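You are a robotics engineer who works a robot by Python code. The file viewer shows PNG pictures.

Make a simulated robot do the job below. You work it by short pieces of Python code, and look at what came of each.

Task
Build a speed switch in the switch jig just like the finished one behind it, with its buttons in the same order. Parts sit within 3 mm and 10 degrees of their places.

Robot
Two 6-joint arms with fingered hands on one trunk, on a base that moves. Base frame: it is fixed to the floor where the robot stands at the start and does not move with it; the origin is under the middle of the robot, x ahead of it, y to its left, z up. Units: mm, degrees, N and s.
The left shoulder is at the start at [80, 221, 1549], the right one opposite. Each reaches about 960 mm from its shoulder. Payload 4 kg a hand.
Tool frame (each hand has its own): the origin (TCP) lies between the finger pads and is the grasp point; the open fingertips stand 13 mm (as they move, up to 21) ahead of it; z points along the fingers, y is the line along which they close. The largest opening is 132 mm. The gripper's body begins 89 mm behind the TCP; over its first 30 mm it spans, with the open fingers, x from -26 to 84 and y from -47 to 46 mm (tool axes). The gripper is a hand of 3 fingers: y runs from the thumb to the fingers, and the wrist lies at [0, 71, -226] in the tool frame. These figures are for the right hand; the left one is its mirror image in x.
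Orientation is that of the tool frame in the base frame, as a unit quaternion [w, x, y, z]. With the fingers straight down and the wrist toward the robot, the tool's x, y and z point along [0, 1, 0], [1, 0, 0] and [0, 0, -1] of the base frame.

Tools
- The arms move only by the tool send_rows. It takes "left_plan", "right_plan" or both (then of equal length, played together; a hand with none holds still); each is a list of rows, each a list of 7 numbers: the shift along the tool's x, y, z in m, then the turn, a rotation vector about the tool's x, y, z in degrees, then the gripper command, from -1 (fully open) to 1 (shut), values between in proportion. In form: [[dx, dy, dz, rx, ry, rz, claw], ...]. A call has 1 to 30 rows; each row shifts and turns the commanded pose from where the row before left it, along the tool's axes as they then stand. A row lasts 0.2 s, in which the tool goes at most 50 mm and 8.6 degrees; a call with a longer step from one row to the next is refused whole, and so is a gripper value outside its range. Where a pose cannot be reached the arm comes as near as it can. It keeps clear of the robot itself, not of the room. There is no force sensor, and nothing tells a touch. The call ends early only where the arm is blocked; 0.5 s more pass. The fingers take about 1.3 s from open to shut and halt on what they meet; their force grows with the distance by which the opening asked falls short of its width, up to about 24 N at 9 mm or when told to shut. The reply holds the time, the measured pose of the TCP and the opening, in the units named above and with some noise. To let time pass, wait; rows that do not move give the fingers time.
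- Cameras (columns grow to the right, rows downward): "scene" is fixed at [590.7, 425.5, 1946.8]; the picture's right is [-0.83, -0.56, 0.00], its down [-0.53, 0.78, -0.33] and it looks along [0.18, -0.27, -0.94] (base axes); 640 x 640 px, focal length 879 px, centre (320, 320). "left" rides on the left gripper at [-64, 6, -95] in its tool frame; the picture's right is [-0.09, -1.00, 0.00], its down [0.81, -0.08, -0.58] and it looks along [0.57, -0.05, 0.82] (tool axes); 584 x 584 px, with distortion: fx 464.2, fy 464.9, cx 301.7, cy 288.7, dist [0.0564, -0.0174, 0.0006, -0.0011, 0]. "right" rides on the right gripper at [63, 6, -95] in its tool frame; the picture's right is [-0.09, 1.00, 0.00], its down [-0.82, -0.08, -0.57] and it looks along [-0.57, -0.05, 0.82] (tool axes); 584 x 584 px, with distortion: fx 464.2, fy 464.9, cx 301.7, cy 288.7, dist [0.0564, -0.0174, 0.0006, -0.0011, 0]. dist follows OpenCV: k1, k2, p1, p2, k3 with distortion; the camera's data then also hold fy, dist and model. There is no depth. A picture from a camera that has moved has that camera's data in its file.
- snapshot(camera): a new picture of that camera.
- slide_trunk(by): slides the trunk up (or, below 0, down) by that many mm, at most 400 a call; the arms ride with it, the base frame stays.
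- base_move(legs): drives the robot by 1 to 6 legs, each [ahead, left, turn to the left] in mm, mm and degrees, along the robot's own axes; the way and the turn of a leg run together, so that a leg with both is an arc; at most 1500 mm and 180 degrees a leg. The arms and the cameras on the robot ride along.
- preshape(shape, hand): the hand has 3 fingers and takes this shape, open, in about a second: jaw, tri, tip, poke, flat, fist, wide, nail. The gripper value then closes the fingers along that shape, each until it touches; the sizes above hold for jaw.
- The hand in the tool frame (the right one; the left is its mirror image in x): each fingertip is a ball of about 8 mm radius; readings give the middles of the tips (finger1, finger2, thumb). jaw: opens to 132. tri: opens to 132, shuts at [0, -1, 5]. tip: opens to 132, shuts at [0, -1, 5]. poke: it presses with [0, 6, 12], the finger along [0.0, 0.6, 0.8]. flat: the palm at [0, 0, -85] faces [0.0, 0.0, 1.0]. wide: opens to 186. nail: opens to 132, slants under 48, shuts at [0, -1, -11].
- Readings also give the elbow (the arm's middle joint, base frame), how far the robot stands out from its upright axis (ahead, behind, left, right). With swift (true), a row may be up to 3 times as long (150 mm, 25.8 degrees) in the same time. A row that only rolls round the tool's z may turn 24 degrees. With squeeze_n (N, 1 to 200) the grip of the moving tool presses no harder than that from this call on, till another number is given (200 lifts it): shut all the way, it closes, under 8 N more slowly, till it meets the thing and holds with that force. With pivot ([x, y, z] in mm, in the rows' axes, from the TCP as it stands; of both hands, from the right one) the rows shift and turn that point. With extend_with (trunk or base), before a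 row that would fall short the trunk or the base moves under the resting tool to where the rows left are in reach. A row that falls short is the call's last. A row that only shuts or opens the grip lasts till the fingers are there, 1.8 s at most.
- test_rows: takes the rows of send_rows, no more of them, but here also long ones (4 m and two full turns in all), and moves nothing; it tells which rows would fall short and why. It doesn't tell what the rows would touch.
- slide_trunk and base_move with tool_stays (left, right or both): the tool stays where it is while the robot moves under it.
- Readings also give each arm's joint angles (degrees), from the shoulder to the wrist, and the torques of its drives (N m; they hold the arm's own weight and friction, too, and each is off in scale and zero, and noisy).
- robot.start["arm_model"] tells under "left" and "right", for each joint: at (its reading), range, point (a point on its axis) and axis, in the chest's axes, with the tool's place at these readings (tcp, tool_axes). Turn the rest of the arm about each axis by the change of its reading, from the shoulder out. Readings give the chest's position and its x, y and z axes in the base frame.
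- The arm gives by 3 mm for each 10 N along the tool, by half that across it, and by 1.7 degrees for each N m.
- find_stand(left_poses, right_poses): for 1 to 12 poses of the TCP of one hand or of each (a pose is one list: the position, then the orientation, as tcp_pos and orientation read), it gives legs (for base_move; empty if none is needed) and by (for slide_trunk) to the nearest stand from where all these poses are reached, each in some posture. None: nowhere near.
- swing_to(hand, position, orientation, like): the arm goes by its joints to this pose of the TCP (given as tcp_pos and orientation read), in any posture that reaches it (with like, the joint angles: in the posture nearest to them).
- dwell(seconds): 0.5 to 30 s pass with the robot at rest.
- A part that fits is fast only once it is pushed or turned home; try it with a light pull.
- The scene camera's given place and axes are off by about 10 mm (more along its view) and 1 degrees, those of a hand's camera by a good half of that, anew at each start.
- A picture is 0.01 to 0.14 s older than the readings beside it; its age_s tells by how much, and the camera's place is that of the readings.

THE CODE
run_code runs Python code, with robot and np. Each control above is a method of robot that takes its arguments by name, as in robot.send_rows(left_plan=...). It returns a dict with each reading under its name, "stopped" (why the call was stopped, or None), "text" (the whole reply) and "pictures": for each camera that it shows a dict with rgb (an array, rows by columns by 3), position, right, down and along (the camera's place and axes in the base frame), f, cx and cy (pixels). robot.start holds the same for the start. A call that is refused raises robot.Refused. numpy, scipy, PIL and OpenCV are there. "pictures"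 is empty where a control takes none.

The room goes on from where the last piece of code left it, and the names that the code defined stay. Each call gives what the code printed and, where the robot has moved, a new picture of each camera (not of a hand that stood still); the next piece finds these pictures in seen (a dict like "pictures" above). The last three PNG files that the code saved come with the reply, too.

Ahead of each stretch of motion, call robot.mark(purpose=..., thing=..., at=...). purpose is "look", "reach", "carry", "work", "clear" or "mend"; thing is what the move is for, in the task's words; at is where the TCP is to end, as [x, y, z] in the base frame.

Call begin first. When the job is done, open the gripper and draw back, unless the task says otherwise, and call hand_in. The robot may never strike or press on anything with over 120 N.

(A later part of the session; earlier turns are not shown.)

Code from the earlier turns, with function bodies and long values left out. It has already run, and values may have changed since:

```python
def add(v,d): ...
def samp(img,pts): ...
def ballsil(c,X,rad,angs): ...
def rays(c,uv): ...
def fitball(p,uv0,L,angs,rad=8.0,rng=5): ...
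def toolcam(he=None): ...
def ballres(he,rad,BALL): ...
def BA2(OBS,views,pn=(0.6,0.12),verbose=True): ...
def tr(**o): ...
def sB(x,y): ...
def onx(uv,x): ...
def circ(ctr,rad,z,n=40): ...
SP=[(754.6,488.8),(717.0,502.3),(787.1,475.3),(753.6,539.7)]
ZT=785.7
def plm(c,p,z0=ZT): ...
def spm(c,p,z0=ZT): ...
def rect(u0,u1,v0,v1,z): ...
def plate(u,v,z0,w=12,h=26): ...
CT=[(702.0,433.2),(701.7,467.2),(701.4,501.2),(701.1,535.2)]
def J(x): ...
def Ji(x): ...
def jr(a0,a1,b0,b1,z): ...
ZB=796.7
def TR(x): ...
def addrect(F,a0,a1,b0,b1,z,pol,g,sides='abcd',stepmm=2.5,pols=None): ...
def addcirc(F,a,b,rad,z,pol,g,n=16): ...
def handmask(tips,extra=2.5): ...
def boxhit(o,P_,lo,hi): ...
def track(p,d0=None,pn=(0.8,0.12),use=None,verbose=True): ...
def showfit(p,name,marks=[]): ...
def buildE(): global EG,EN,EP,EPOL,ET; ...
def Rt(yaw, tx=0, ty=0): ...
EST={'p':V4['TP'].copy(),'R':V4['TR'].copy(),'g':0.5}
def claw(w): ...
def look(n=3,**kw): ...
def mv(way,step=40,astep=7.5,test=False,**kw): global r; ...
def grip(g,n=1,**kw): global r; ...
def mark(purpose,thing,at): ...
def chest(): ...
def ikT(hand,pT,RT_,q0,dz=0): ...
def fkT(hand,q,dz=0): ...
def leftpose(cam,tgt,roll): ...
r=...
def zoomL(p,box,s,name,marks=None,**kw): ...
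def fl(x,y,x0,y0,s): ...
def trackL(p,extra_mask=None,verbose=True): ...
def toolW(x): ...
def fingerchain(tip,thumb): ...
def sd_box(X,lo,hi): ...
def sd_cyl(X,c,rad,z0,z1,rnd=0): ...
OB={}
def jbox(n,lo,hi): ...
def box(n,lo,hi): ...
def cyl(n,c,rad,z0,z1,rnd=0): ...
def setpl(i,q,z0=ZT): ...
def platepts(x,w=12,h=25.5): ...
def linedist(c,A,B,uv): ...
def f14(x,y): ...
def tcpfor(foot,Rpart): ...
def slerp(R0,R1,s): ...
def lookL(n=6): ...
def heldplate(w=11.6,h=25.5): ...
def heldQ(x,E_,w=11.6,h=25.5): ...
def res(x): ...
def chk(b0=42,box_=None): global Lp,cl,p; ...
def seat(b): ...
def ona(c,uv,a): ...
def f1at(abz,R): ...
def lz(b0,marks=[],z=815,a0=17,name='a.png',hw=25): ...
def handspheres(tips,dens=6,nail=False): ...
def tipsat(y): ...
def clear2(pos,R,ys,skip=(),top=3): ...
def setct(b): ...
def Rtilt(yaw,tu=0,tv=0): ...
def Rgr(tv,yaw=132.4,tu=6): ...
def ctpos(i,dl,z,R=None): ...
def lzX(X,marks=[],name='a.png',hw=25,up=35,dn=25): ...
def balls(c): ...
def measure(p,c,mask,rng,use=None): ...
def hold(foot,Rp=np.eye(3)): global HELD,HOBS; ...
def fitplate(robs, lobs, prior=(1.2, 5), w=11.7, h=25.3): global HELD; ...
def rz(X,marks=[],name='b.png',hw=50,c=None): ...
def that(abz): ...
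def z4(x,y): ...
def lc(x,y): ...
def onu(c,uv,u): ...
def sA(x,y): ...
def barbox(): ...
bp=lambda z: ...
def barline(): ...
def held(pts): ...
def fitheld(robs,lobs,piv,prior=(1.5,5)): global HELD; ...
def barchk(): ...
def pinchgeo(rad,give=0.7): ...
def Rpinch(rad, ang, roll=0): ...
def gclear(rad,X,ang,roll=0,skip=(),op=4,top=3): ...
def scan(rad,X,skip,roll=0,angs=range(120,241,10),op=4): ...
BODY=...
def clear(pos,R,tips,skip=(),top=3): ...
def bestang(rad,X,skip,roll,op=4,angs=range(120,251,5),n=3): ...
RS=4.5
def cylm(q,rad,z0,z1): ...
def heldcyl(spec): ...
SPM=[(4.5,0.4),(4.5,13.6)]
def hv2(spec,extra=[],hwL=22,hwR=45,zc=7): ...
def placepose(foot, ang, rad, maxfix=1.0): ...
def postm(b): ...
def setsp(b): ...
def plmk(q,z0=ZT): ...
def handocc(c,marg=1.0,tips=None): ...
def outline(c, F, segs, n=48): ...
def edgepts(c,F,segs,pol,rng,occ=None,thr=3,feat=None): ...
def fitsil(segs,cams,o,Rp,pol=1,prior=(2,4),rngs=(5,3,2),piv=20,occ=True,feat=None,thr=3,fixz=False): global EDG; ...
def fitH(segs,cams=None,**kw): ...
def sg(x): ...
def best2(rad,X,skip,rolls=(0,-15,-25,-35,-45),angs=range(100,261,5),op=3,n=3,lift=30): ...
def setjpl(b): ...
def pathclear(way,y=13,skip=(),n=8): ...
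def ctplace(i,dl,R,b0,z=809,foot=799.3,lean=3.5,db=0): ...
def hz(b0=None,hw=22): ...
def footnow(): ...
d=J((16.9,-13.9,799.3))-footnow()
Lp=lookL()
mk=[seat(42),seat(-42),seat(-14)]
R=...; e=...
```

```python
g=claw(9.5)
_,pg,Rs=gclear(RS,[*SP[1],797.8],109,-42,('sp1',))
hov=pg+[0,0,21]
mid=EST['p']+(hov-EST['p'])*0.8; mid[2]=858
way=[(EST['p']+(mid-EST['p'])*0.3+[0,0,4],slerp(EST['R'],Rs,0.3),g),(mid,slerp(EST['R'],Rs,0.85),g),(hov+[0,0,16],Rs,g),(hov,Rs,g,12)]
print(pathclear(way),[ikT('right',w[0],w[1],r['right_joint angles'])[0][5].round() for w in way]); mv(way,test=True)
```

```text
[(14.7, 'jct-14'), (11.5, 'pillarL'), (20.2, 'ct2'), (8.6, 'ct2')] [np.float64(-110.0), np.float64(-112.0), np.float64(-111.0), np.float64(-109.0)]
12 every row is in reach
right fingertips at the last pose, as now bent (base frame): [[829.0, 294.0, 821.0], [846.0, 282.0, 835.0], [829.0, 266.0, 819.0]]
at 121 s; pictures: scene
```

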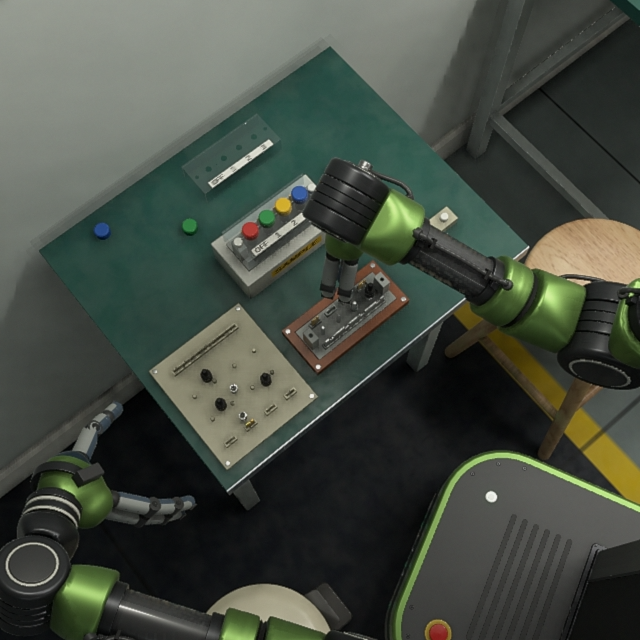

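```python
mark('reach','spring',pg)
way[-1]=(hov+[2,0,0],Rs,g,12); way[-2]=(hov+[2,0,16],Rs,g)
mv(way)
p=look(); Lp=lookL(); cl=Lp['cam']
mk=cylm(SP[1],4.5,ZT+.4,ZT+13.6)
print('pinch pt',toolW(pinchgeo(RS)[1]),SP[1])
lzX([*SP[1],800],mk+balls(cl),hw=50,up=70,dn=40); rz([*SP[1],795],mk+[plate(*CT[2],ZT,11.7,25)],hw=70)
```

```text
t 124.0 stop None uvz [721.76 498.36 826.2 ] yaw 70.9 zdir [ 35.31  15.8  -42.27] w 9.5 [[12.1, 12.5, 5.3], [-11.9, 12.7, 5.1], [-0.2, -14.2, 3.9]] q [-39.6, 11.4, 0.0, 90.4, -36.5, -109.1, -11.5] tq [3.03, 12.73, 1.66, 5.48, -0.75, 0.29, 0.19] chest [293.5, 175.9, 1349.5]
track n 67 mad 0.17 d [-0.54 -0.41  2.86 -0.05  0.07 -0.06] TCP [721.   499.62 827.1 ] sd [0.09 0.38 0.2 ]
V61 vs aim [ 0.07 -0.2   1.41] [ 0.17 -0.1  -0.08]
L track 378 mad 0.25 [ 0.93 -0.83  1.17  0.26  0.2  -0.11]
pinch pt [719.08 502.12 820.22] (717.0, 502.3)
at 124 s; pictures: scene, right, a.png, b.png
```

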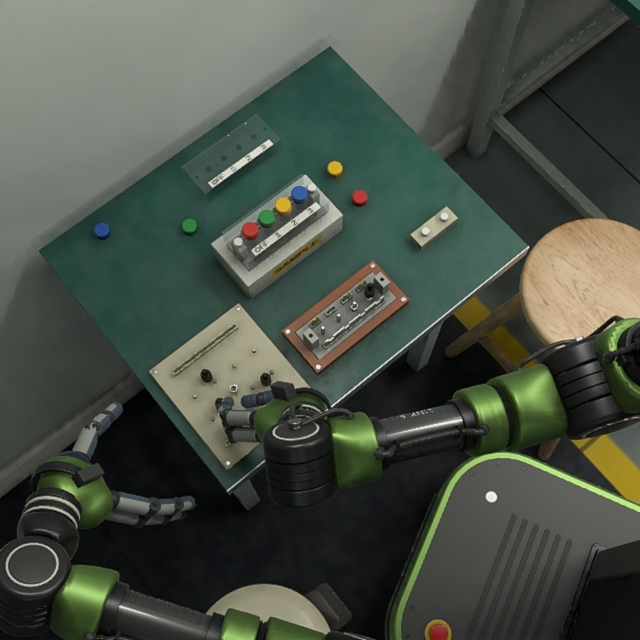

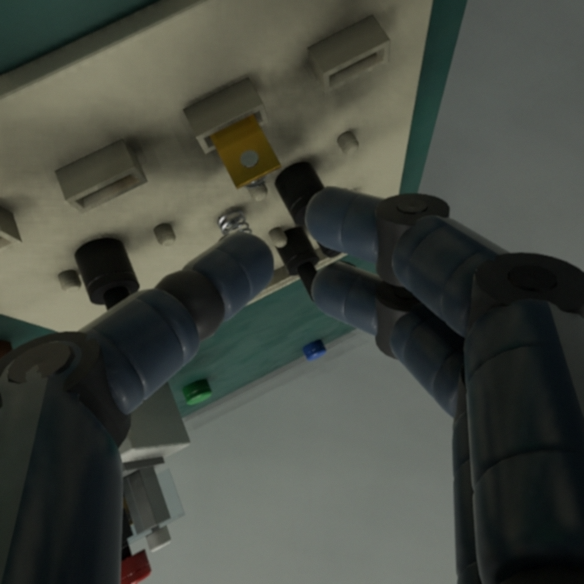

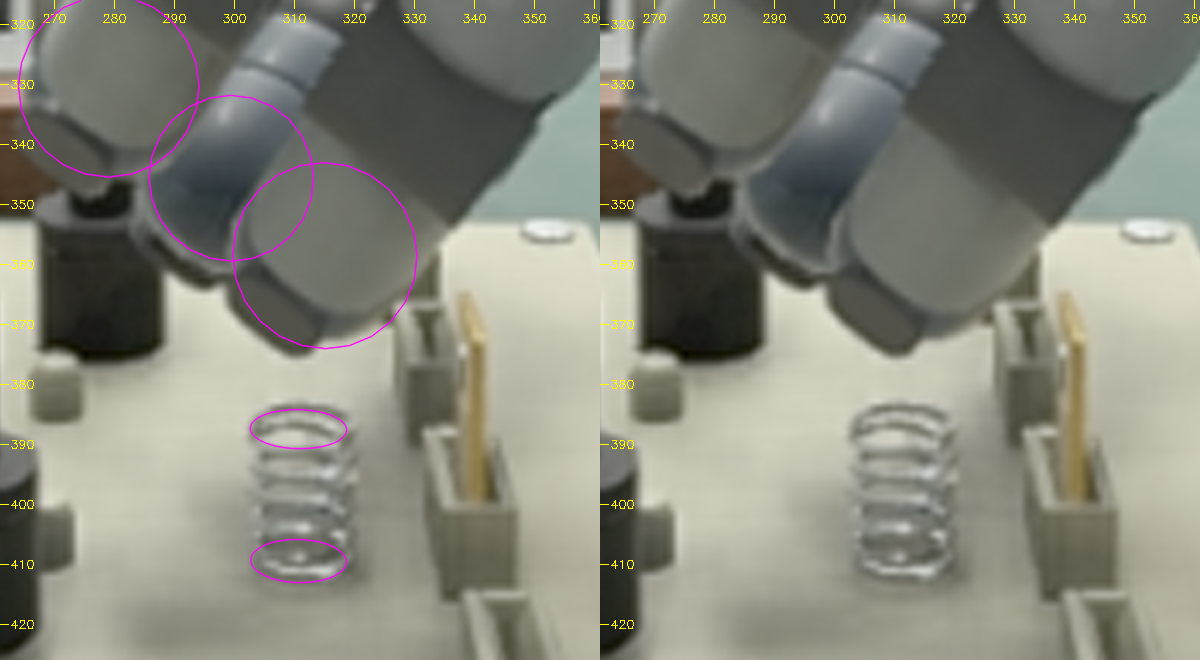

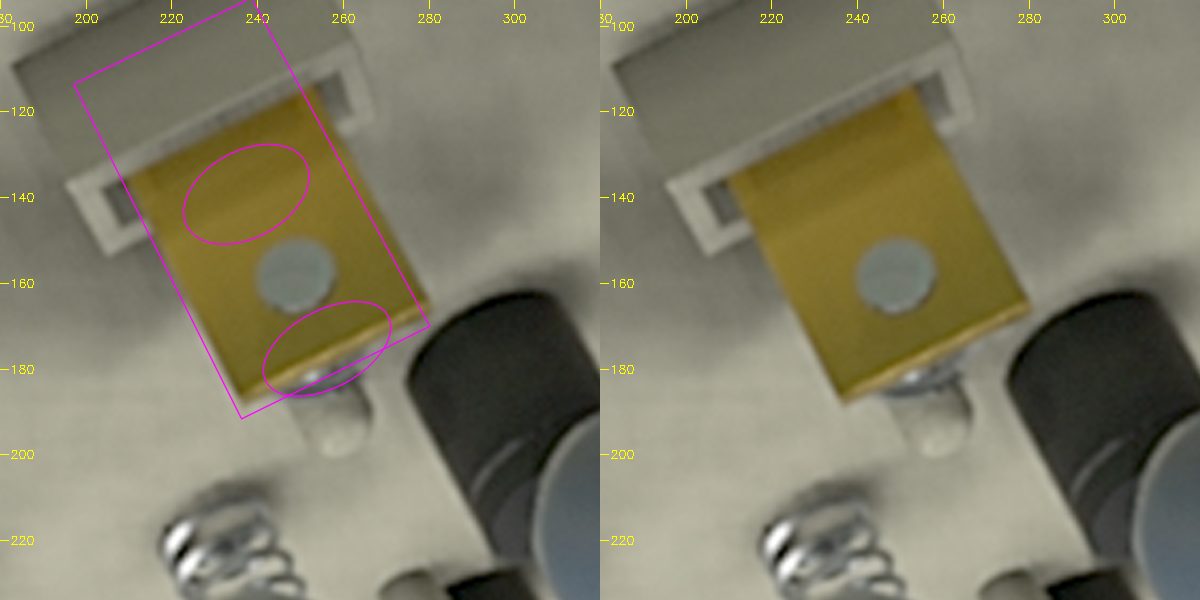

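```python
SP[1]=(716.7,502.4)
_,pg,Rs=gclear(RS,[*SP[1],797.6],109,-42,('sp1',))
mv([(pg+[1,0,14],Rs,g),(pg+[0.7,0,2],Rs,g,6)])
p=look(); Lp=lookL(); cl=Lp['cam']
print('pinch pt',toolW(pinchgeo(RS)[1]),SP[1])
mk=cylm(SP[1],4.5,ZT+.4,ZT+13.6)
lzX([*SP[1],800],mk+balls(cl),hw=50,up=50,dn=40); rz([*SP[1],795],mk+[plate(*CT[2],ZT,11.7,25)]+balls(p['cam']),hw=70)
```

```text
t 125.1 stop None uvz [719.8  501.12 807.6 ] yaw 70.9 zdir [ 35.31  15.8  -42.27] w 9.5 [[12.1, 12.5, 5.3], [-11.9, 12.7, 5.1], [-0.2, -14.2, 3.9]] q [-40.1, 11.1, 0.0, 87.5, -35.8, -106.8, -9.2] tq [2.79, 12.55, 1.16, 6.37, -0.82, 0.38, 0.3] chest [293.6, 176.1, 1349.5]
track n 103 mad 0.20 d [ 1.44  0.23  0.17  0.12  0.17 -0.04] TCP [719.23 501.34 806.31] sd [0.21 0.36 0.31]
V62 vs aim [-0.11  1.42 -0.18] [ 0.34 -0.05 -0.05]
L track 348 mad 0.26 [ 0.64 -0.92  0.86  0.23  0.14 -0.08]
pinch pt [717.3  503.86 799.43] (716.7, 502.4)
at 125 s; pictures: scene, right, a.png, b.png
```

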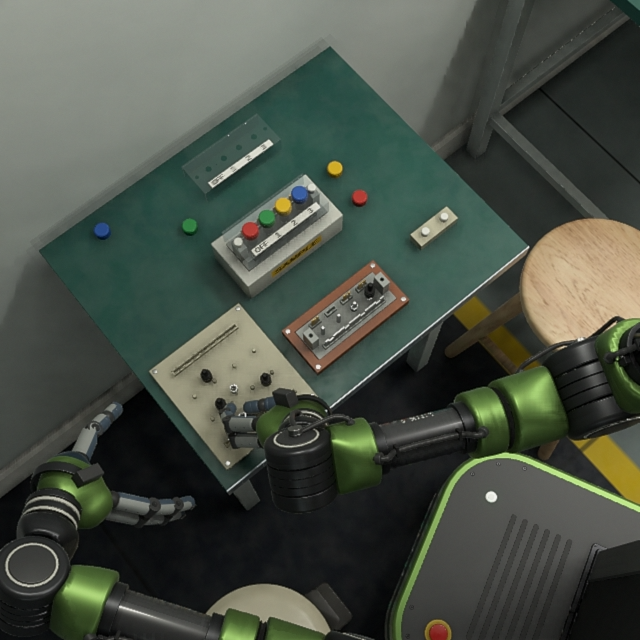

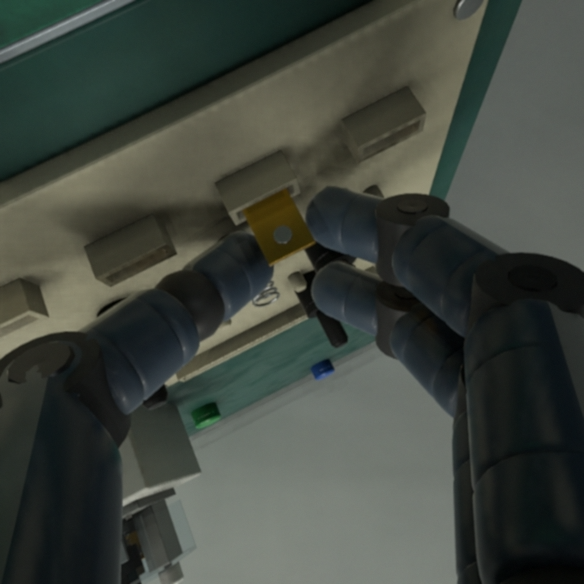

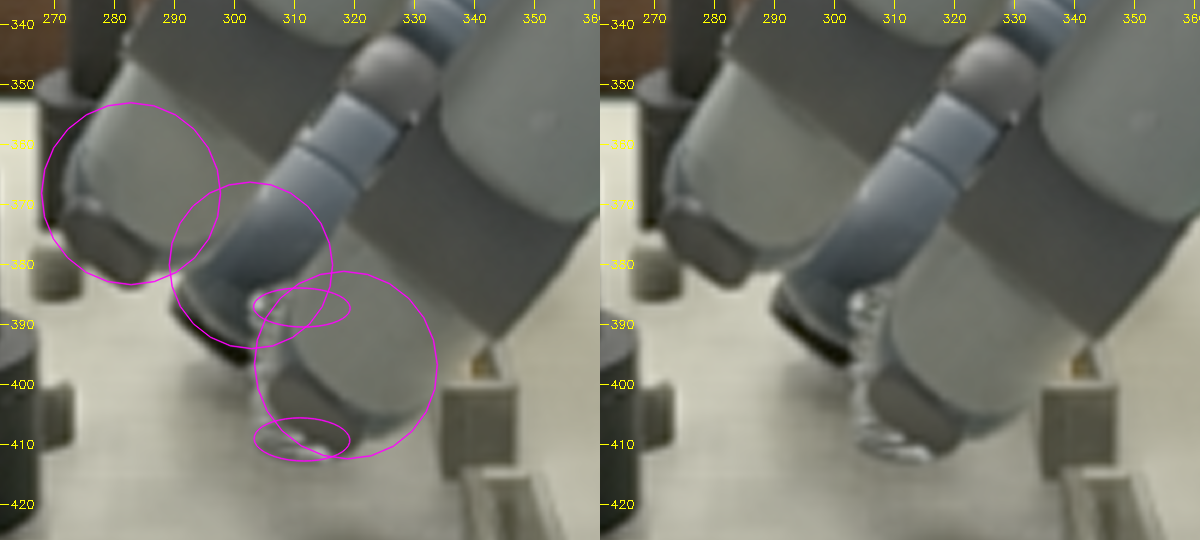

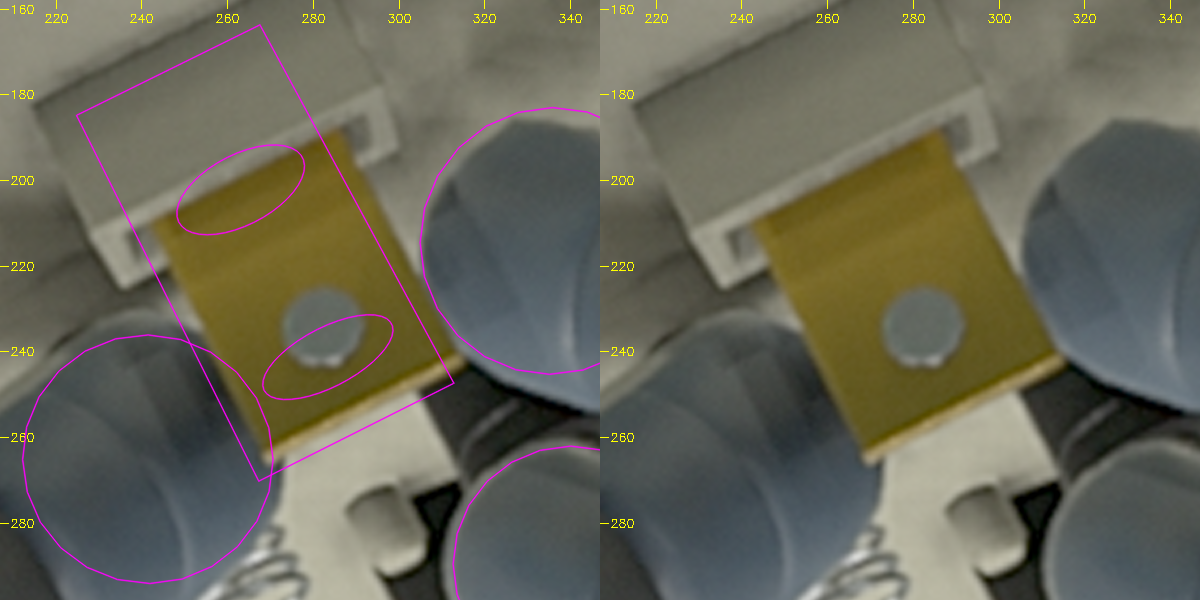

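```python
e=EST['p']+[0.2,-0.8,-2.0]; R=EST['R'].copy()
mv([(e,R,g),(e,R,g),(e,R,1),(e,R,1)],squeeze_n=4)
p=look(); Lp=lookL(); cl=Lp['cam']
print('pinch pt',toolW(pinchgeo(RS)[1]),SP[1])
lzX([*SP[1],800],mk+balls(cl),hw=50,up=50,dn=40); rz([*SP[1],795],mk+[plate(*CT[2],ZT,11.7,25)]+balls(p['cam']),hw=70)
```

```text
t 126.8 stop None uvz [718.04 498.93 804.1 ] yaw 71.0 zdir [ 35.09  15.95 -42.4 ] w 1.0 [[11.9, 10.2, 5.9], [-10.9, 6.4, 4.5], [-0.2, -9.4, 3.7]] q [-40.0, 10.9, 0.0, 87.3, -35.7, -106.5, -9.1] tq [3.54, 12.14, 1.64, 5.73, -0.9, 0.19, 0.34] chest [293.5, 176.1, 1349.5]
track n 98 mad 0.15 d [1.01 0.32 0.47 0.12 0.05 0.02] TCP [719.21 499.53 803.74] sd [0.47 0.42 0.44]
V63 vs aim [-0.22 -1.01 -0.56] [ 0.03 -0.01  0.07]
L track 355 mad 0.27 [ 0.35 -0.95  0.88  0.25  0.11 -0.05]
pinch pt [717.28 502.05 796.87] (716.7, 502.4)
at 127 s; pictures: scene, right, a.png, b.png
```

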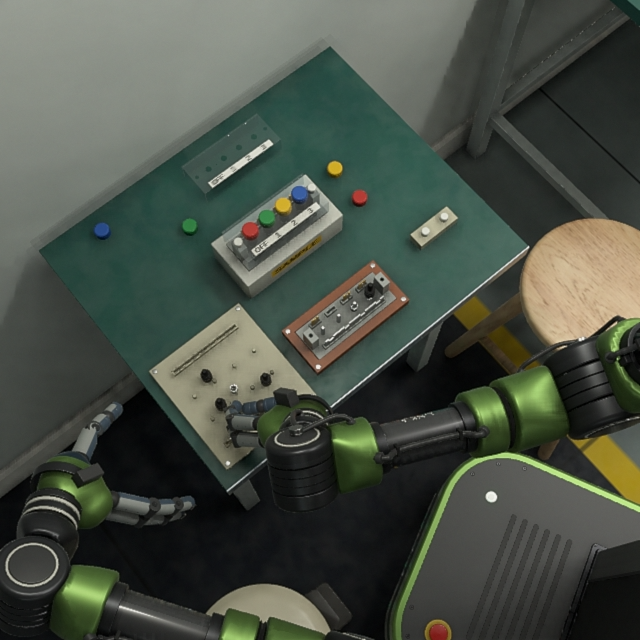

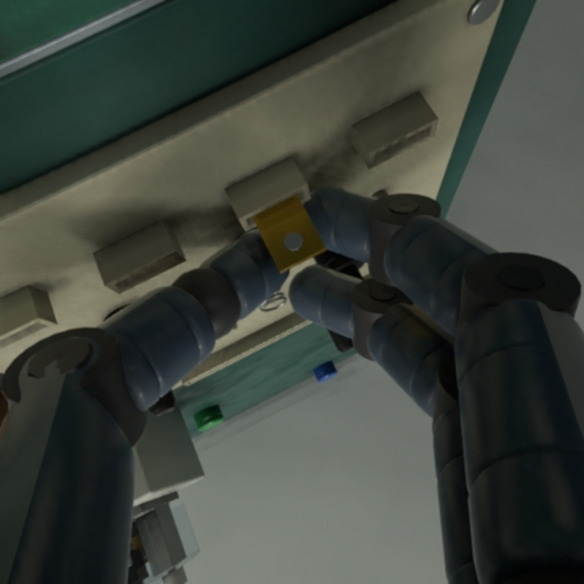

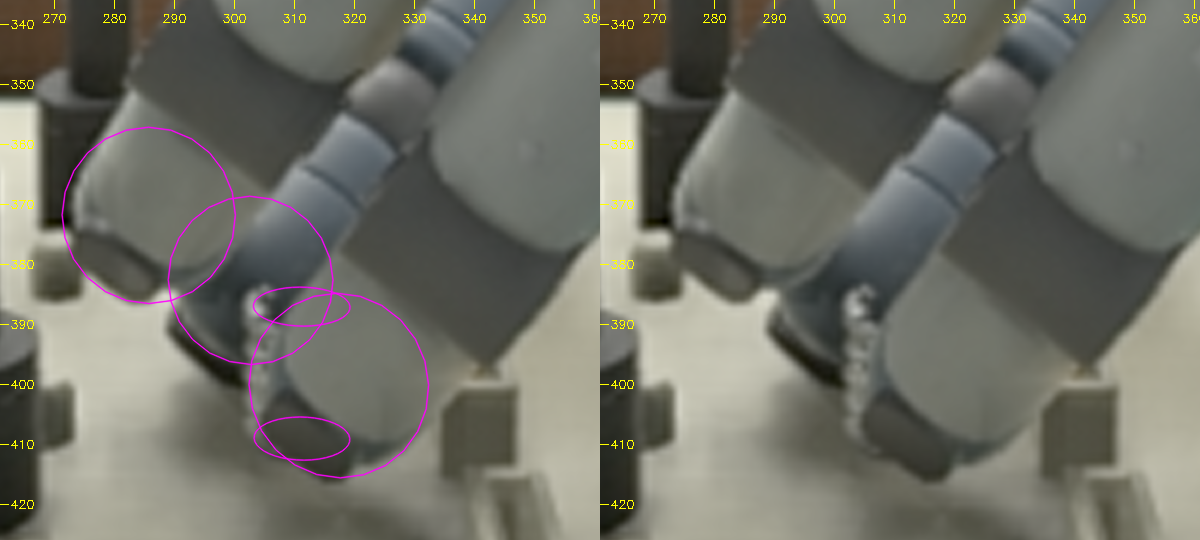

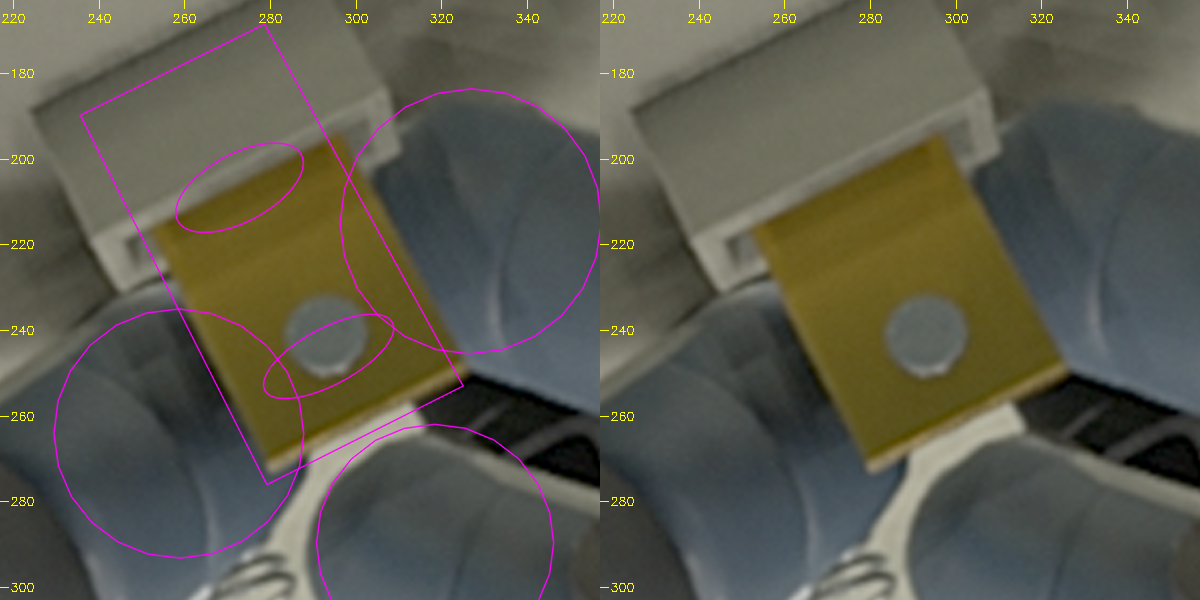

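```python
hold([SP[1][0]+0.7,SP[1][1],ZT]); OB.pop('sp1')
pp,Rp_=placepose(J((0.2,14,829)),175,RS,0.0); pp=pp+[-2,0.5,-1]
p0=EST['p'].copy(); R0=EST['R'].copy()
up=p0+[2,0,55]
way=[(p0+[0.7,0,10],R0,1,10),(up+[0,0,-18],R0,1,22),(up+[2,-22,2],slerp(R0,Rp_,0.2),1),(pp+[0,22,16],Rp_,1),(pp+[0,4,8],Rp_,1),(pp,Rp_,1)]
print(pathclear(way,y=10,skip=('tray',)),clear(pp+[0,0,-10],Rp_,tipsat(13),('post14',)),[ikT('right',w[0],w[1],r['right_joint angles'])[0][5].round() for w in way])
mark('carry','spring',pp+[2,0,-10])
mv(way)
p=look(); Lp=lookL(); cl=Lp['cam']
print(Ji(held([0,0,0])),Ji(held([0,0,14])))
hv2(SPM,postm(14),hwL=25,hwR=55)
```

```text
[(1.5, 'tslot2'), (5.0, 'pls2'), (18.6, 'ct2'), (16.1, 'pillarL'), (17.0, 'post14'), (9.4, 'post14')] [(3.3, 'jbar'), (5.1, 'jct-14'), (13.1, 'post42')] [np.float64(-107.0), np.float64(-111.0), np.float64(-105.0), np.float64(-75.0), np.float64(-73.0), np.float64(-72.0)]
t 130.5 stop None uvz [742.06 318.89 847.5 ] yaw 136.8 zdir [  0.01  38.29 -42.63] w 0.6 [[11.9, 10.2, 5.9], [-12.6, 4.8, 4.2], [-0.2, -9.4, 3.7]] q [5.1, -11.0, 0.0, 119.0, 2.2, -72.2, -112.5] tq [3.02, 5.08, 1.47, 6.94, -0.14, 0.85, 0.34] chest [293.3, 175.2, 1349.5]
track n 326 mad 0.67 d [ 0.5  -0.56  2.02  0.03  0.17  0.19] TCP [741.37 318.76 847.83] sd [0.15 0.14 0.21]
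V64 vs aim [-0.19 -0.43  1.79] [-0.36 -0.11  0.19]
L track 522 mad 0.26 [ 0.49 -0.93  1.16  0.25  0.17 -0.1 ]
[ -1.95  13.96 829.79] [ -1.98  14.05 843.79]
at 131 s; pictures: scene, right, a.png, b.png
```

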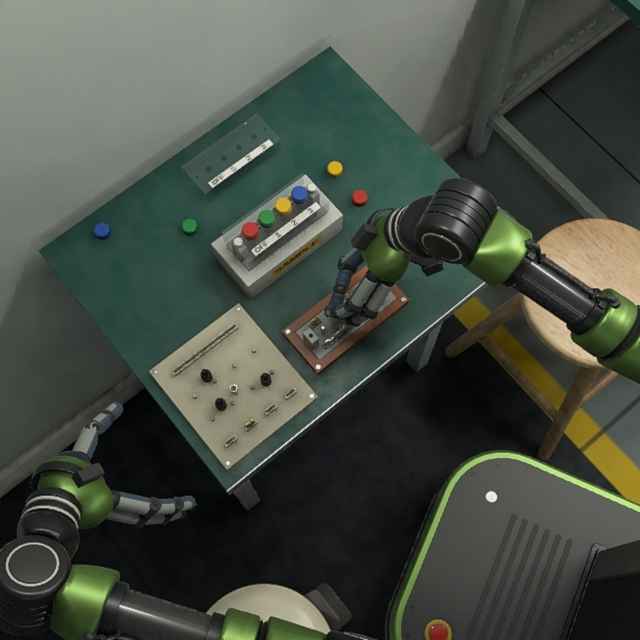

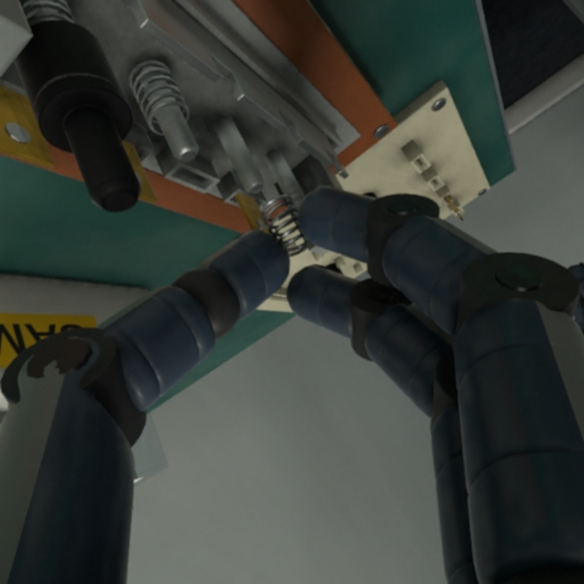

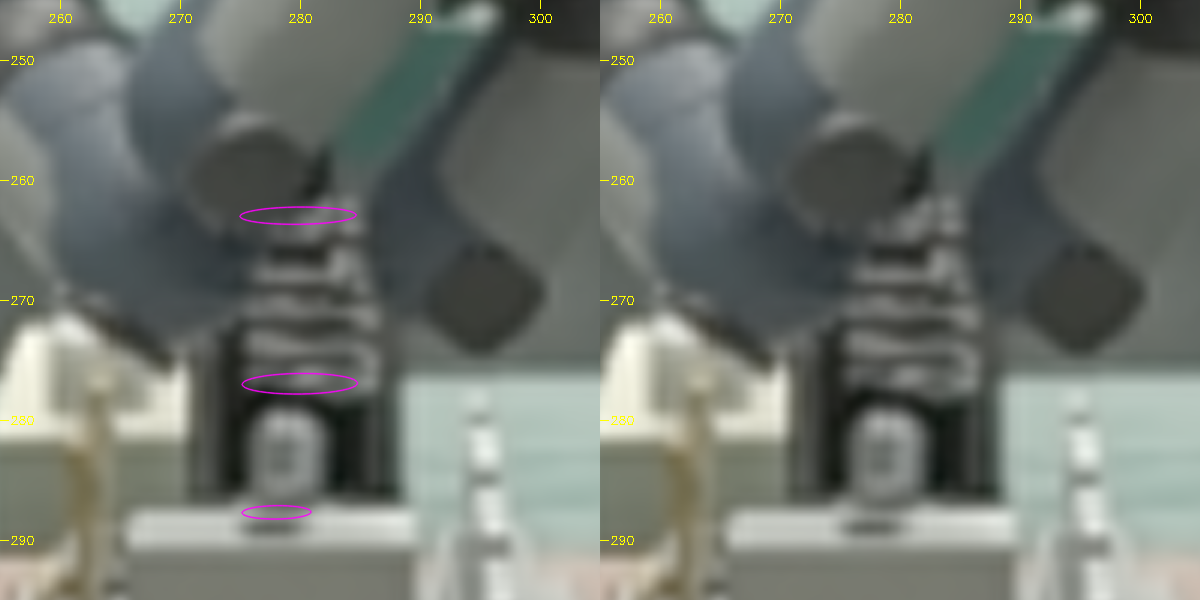

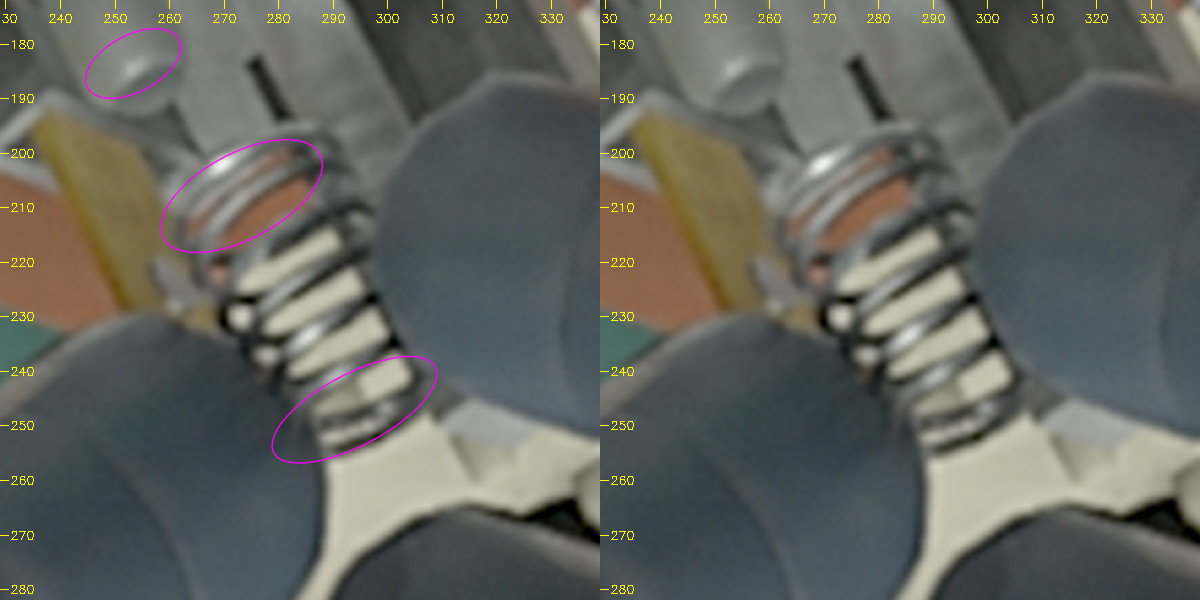

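```python
fitheld([((0,0,0.4),(276.3,206.5)),((0,0,13.6),(295.5,245.2))],[(Lp,(0,0,0.4),(281,276.9))],(0,0,11),prior=(0.7,4))
print(Ji(held([0,0,0])),Ji(held([0,0,14])))
pp,Rp_=placepose(J((0.1,13.7,824.7)),175,RS,0.5)
mv([(pp,Rp_,1,4)])
p=look(); Lp=lookL(); cl=Lp['cam']
print(Ji(held([0,0,0])),Ji(held([0,0,14])))
hv2(SPM,postm(14),hwL=25,hwR=55)
```

```text
fit [ 0.46  0.54  0.08  1.57 -1.84 -0.  ] [-0.1 -0.2  0.1  0.4  0.3 -0.3  0.7  0.8  0.1  0.4 -0.5 -0. ]
[ -2.79  14.4  829.69] [ -2.65  13.93 843.68]
t 131.4 stop None uvz [743.86 318.06 842.6 ] yaw 136.4 zdir [ -0.    37.58 -43.25] w 0.6 [[11.9, 10.2, 5.9], [-12.6, 4.8, 4.2], [-0.2, -9.4, 3.7]] q [4.7, -10.4, 0.0, 117.9, 1.1, -72.0, -112.3] tq [2.34, 6.09, 1.61, 5.56, -0.22, 0.93, 0.28] chest [293.9, 175.2, 1348.5]
track n 348 mad 0.66 d [0.99 0.18 1.57 0.05 0.15 0.28] TCP [744.97 318.71 842.39] sd [0.13 0.13 0.17]
V65 vs aim [ 0.8   0.34 -0.48] [0.02 0.2  0.19]
L track 521 mad 0.26 [ 0.87 -0.66  0.89  0.26  0.18 -0.1 ]
[  0.84  14.02 824.24] [  0.96  13.78 838.23]
at 131 s; pictures: scene, right, a.png, b.png
```

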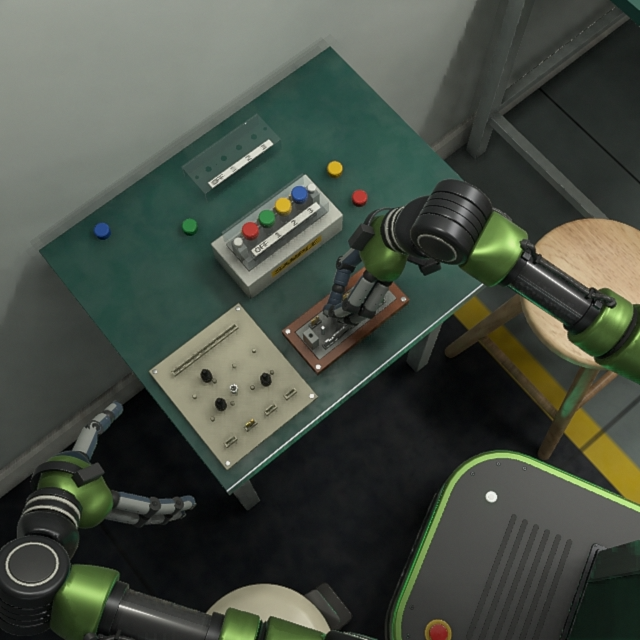

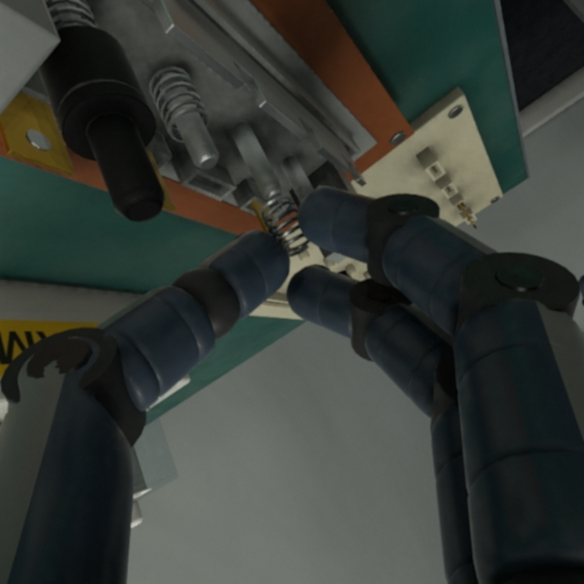

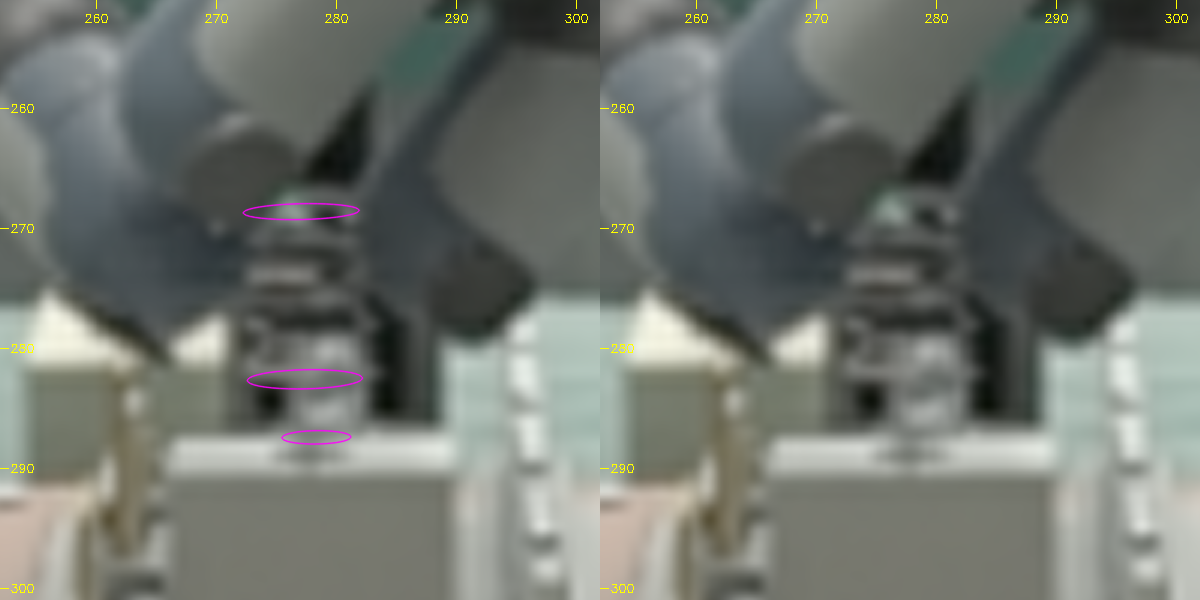

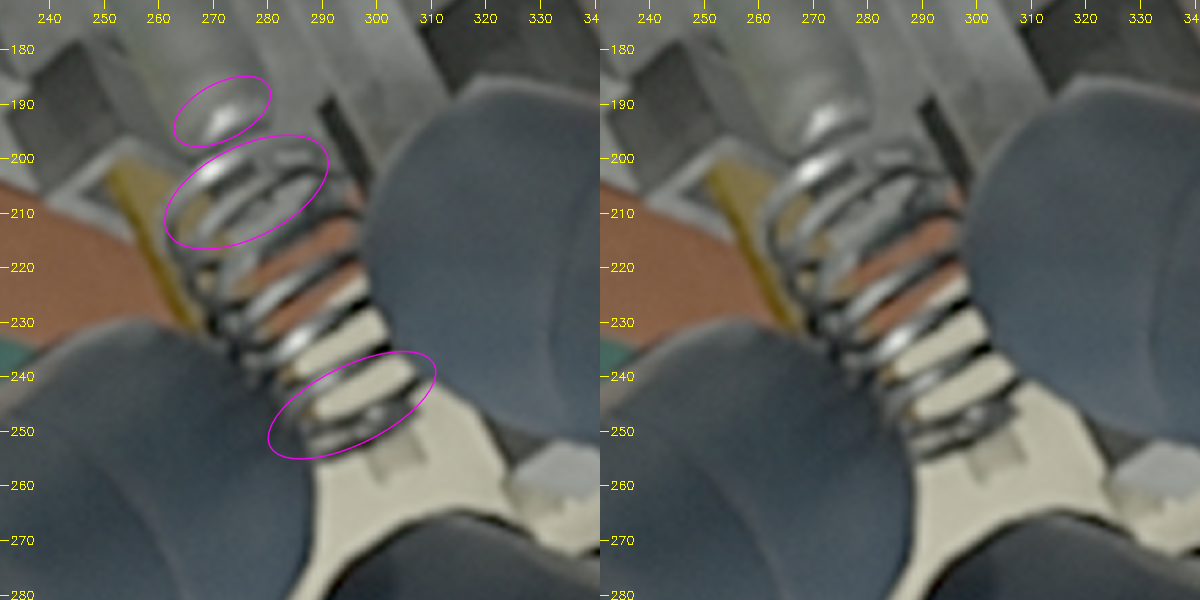

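```python
d=J((0.1,13.8,817.5))-held([0,0,0])
mv([(EST['p']+d,EST['R'],1,3)])
p=look(); Lp=lookL(); cl=Lp['cam']
print(Ji(held([0,0,0])),Ji(held([0,0,14])),clear(EST['p'],EST['R'],tipsat(13),('post14',)))
hv2(SPM,postm(14),hwL=25,hwR=55)
```

```text
t 132.4 stop None uvz [744.19 316.6  837.  ] yaw 136.4 zdir [ -0.    37.58 -43.25] w 0.6 [[11.9, 10.2, 5.9], [-12.6, 4.8, 4.2], [-0.2, -9.4, 3.7]] q [4.8, -10.7, 0.0, 117.2, 1.2, -71.1, -112.5] tq [4.89, 5.57, 1.39, 5.75, -0.11, 0.93, 0.21] chest [293.8, 175.2, 1348.5]
track n 340 mad 0.54 d [-0.21  0.44 -0.54  0.02  0.1   0.12] TCP [744.8  318.27 836.82] sd [0.11 0.09 0.16]
V66 vs aim [ 0.57 -0.21  1.17] [ 0.04  0.02 -0.05]
L track 520 mad 0.26 [ 0.75 -0.84  1.01  0.24  0.17 -0.1 ]
[  0.67  13.61 818.67] [  0.79  13.35 832.67] [(4.3, 'jbar'), (6.5, 'jct-14'), (13.5, 'post42')]
at 132 s; pictures: scene, right, a.png, b.png
```

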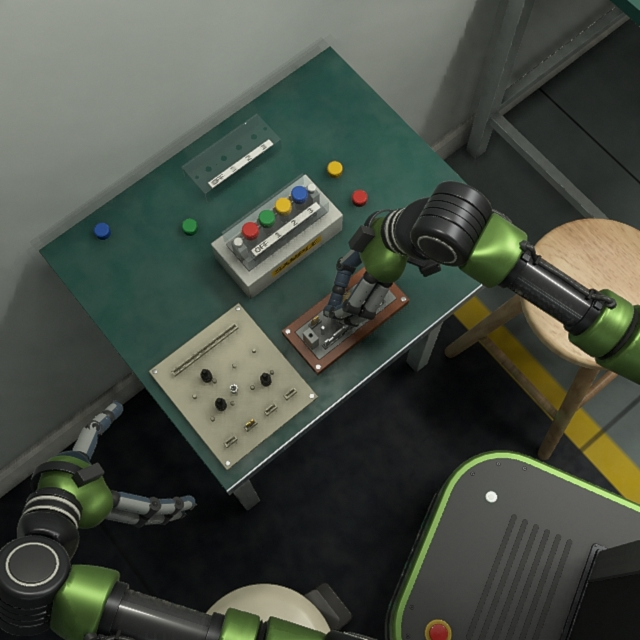

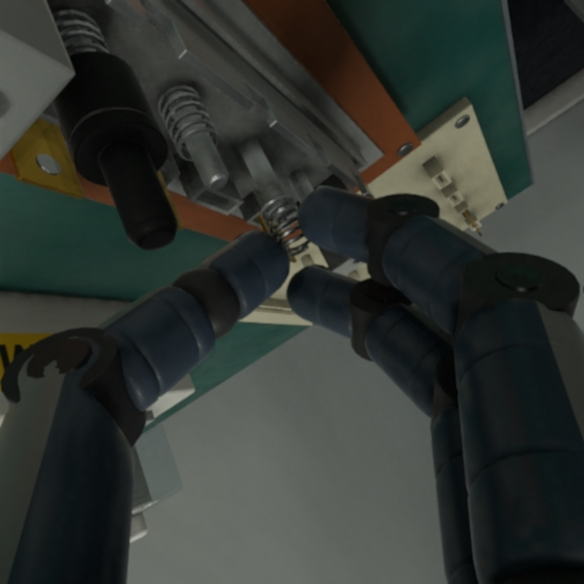

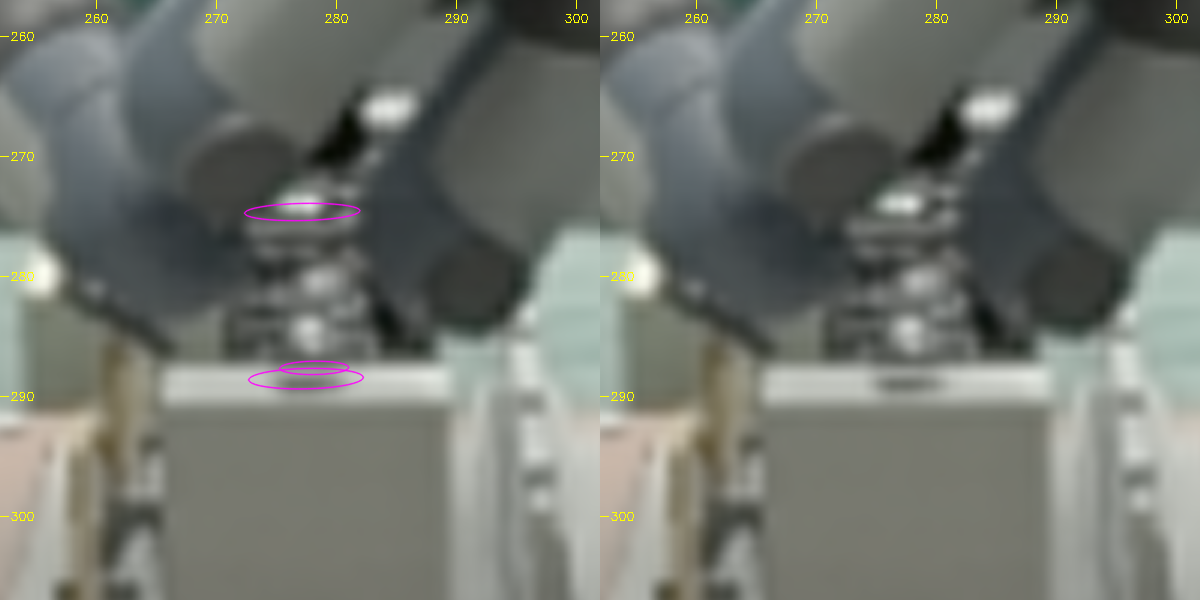

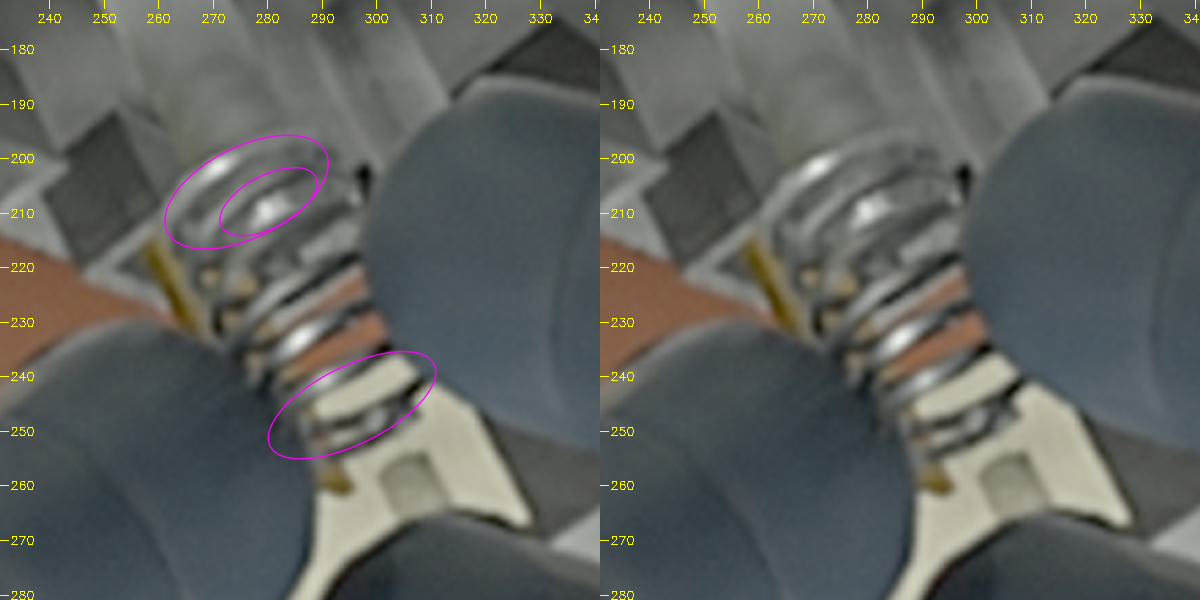

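```python
p0=EST['p']+[-0.5,0,-1.5]; R0=EST['R'].copy(); g=claw(10)
mark('clear','spring',p0+[0,0,28])
mv([(p0,R0,1),(p0,R0,1),(p0,R0,g),(p0,R0,g),(p0+[0,0,.5],R0,g),(p0+[0,1,10],R0,g),(p0+[0,3,28],R0,g)])
p=look(); Lp=lookL(); cl=Lp['cam']; setsp(14)
mk=postm(14)+[J(circ((0,14),4.5,ZB+14))]
rz(J((0,14,810)),mk,hw=60)
for yaw in (127,131):
  for tv in (-16,-20,-24):
    for dl in (1,2):
        R=Rgr(tv,yaw); print(yaw,tv,dl,clear2(ctpos(2,dl,808.5,R),R,(8,11.5),skip=('ct2',),top=1),clear2(*ctplace(2,dl,R,14,z=808.5,foot=799.3,lean=2),(5,10),top=3))
```

```text
t 134.8 stop None uvz [743.38 322.19 861.8 ] yaw 136.4 zdir [ -0.06  37.46 -43.36] w 9.3 [[12.0, 13.7, 5.4], [-11.8, 13.1, 5.1], [0.2, -14.0, 4.1]] q [4.1, -9.7, 0.0, 120.7, 0.7, -75.4, -111.7] tq [3.57, 6.95, 1.17, 6.42, 0.02, 0.63, 0.22] chest [293.9, 175.3, 1348.5]
track n 397 mad 0.52 d [ 0.67  1.18 -1.11  0.04  0.14  0.11] TCP [743.98 321.64 861.19] sd [0.14 0.11 0.2 ]
V67 vs aim [-0.33  0.37 -2.13] [-0.08 -0.09 -0.11]
L track 523 mad 0.25 [ 0.75 -0.75  1.1   0.25  0.18 -0.11]
127 -16 1 [(3.7, 'tslot2')] [(-1.2, 'post14'), (0.6, 'jct42'), (2.1, 'jsp14')]
127 -16 2 [(3.7, 'tslot2')] [(-0.6, 'post14'), (0.5, 'jct42'), (2.1, 'jsp14')]
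127 -20 1 [(3.6, 'tslot2')] [(-1.2, 'post14'), (0.9, 'jct42'), (2.1, 'jsp14')]
127 -20 2 [(3.6, 'tslot2')] [(-0.6, 'post14'), (0.9, 'jct42'), (2.2, 'jsp14')]
127 -24 1 [(3.4, 'tslot2')] [(-1.1, 'post14'), (1.0, 'jct42'), (2.1, 'jsp14')]
127 -24 2 [(3.4, 'tslot2')] [(-0.5, 'post14'), (1.0, 'jct42'), (2.3, 'jsp14')]
131 -16 1 [(4.0, 'tslot2')] [(-2.0, 'post14'), (-0.4, 'jct42'), (2.2, 'jsp14')]
131 -16 2 [(4.0, 'tslot2')] [(-1.4, 'post14'), (-0.6, 'jct42'), (2.1, 'jsp14')]
131 -20 1 [(3.8, 'tslot2')] [(-1.9, 'post14'), (-0.4, 'jct42'), (2.1, 'jsp14')]
131 -20 2 [(3.8, 'tslot2')] [(-1.3, 'post14'), (-0.4, 'jct42'), (2.1, 'jsp14')]
131 -24 1 [(3.8, 'tslot2')] [(-1.8, 'post14'), (-0.0, 'jct42'), (2.0, 'jsp14')]
131 -24 2 [(3.8, 'tslot2')] [(-1.3, 'post14'), (-0.1, 'jct42'), (2.1, 'jsp14')]
at 135 s; pictures: scene, right, b.png
```

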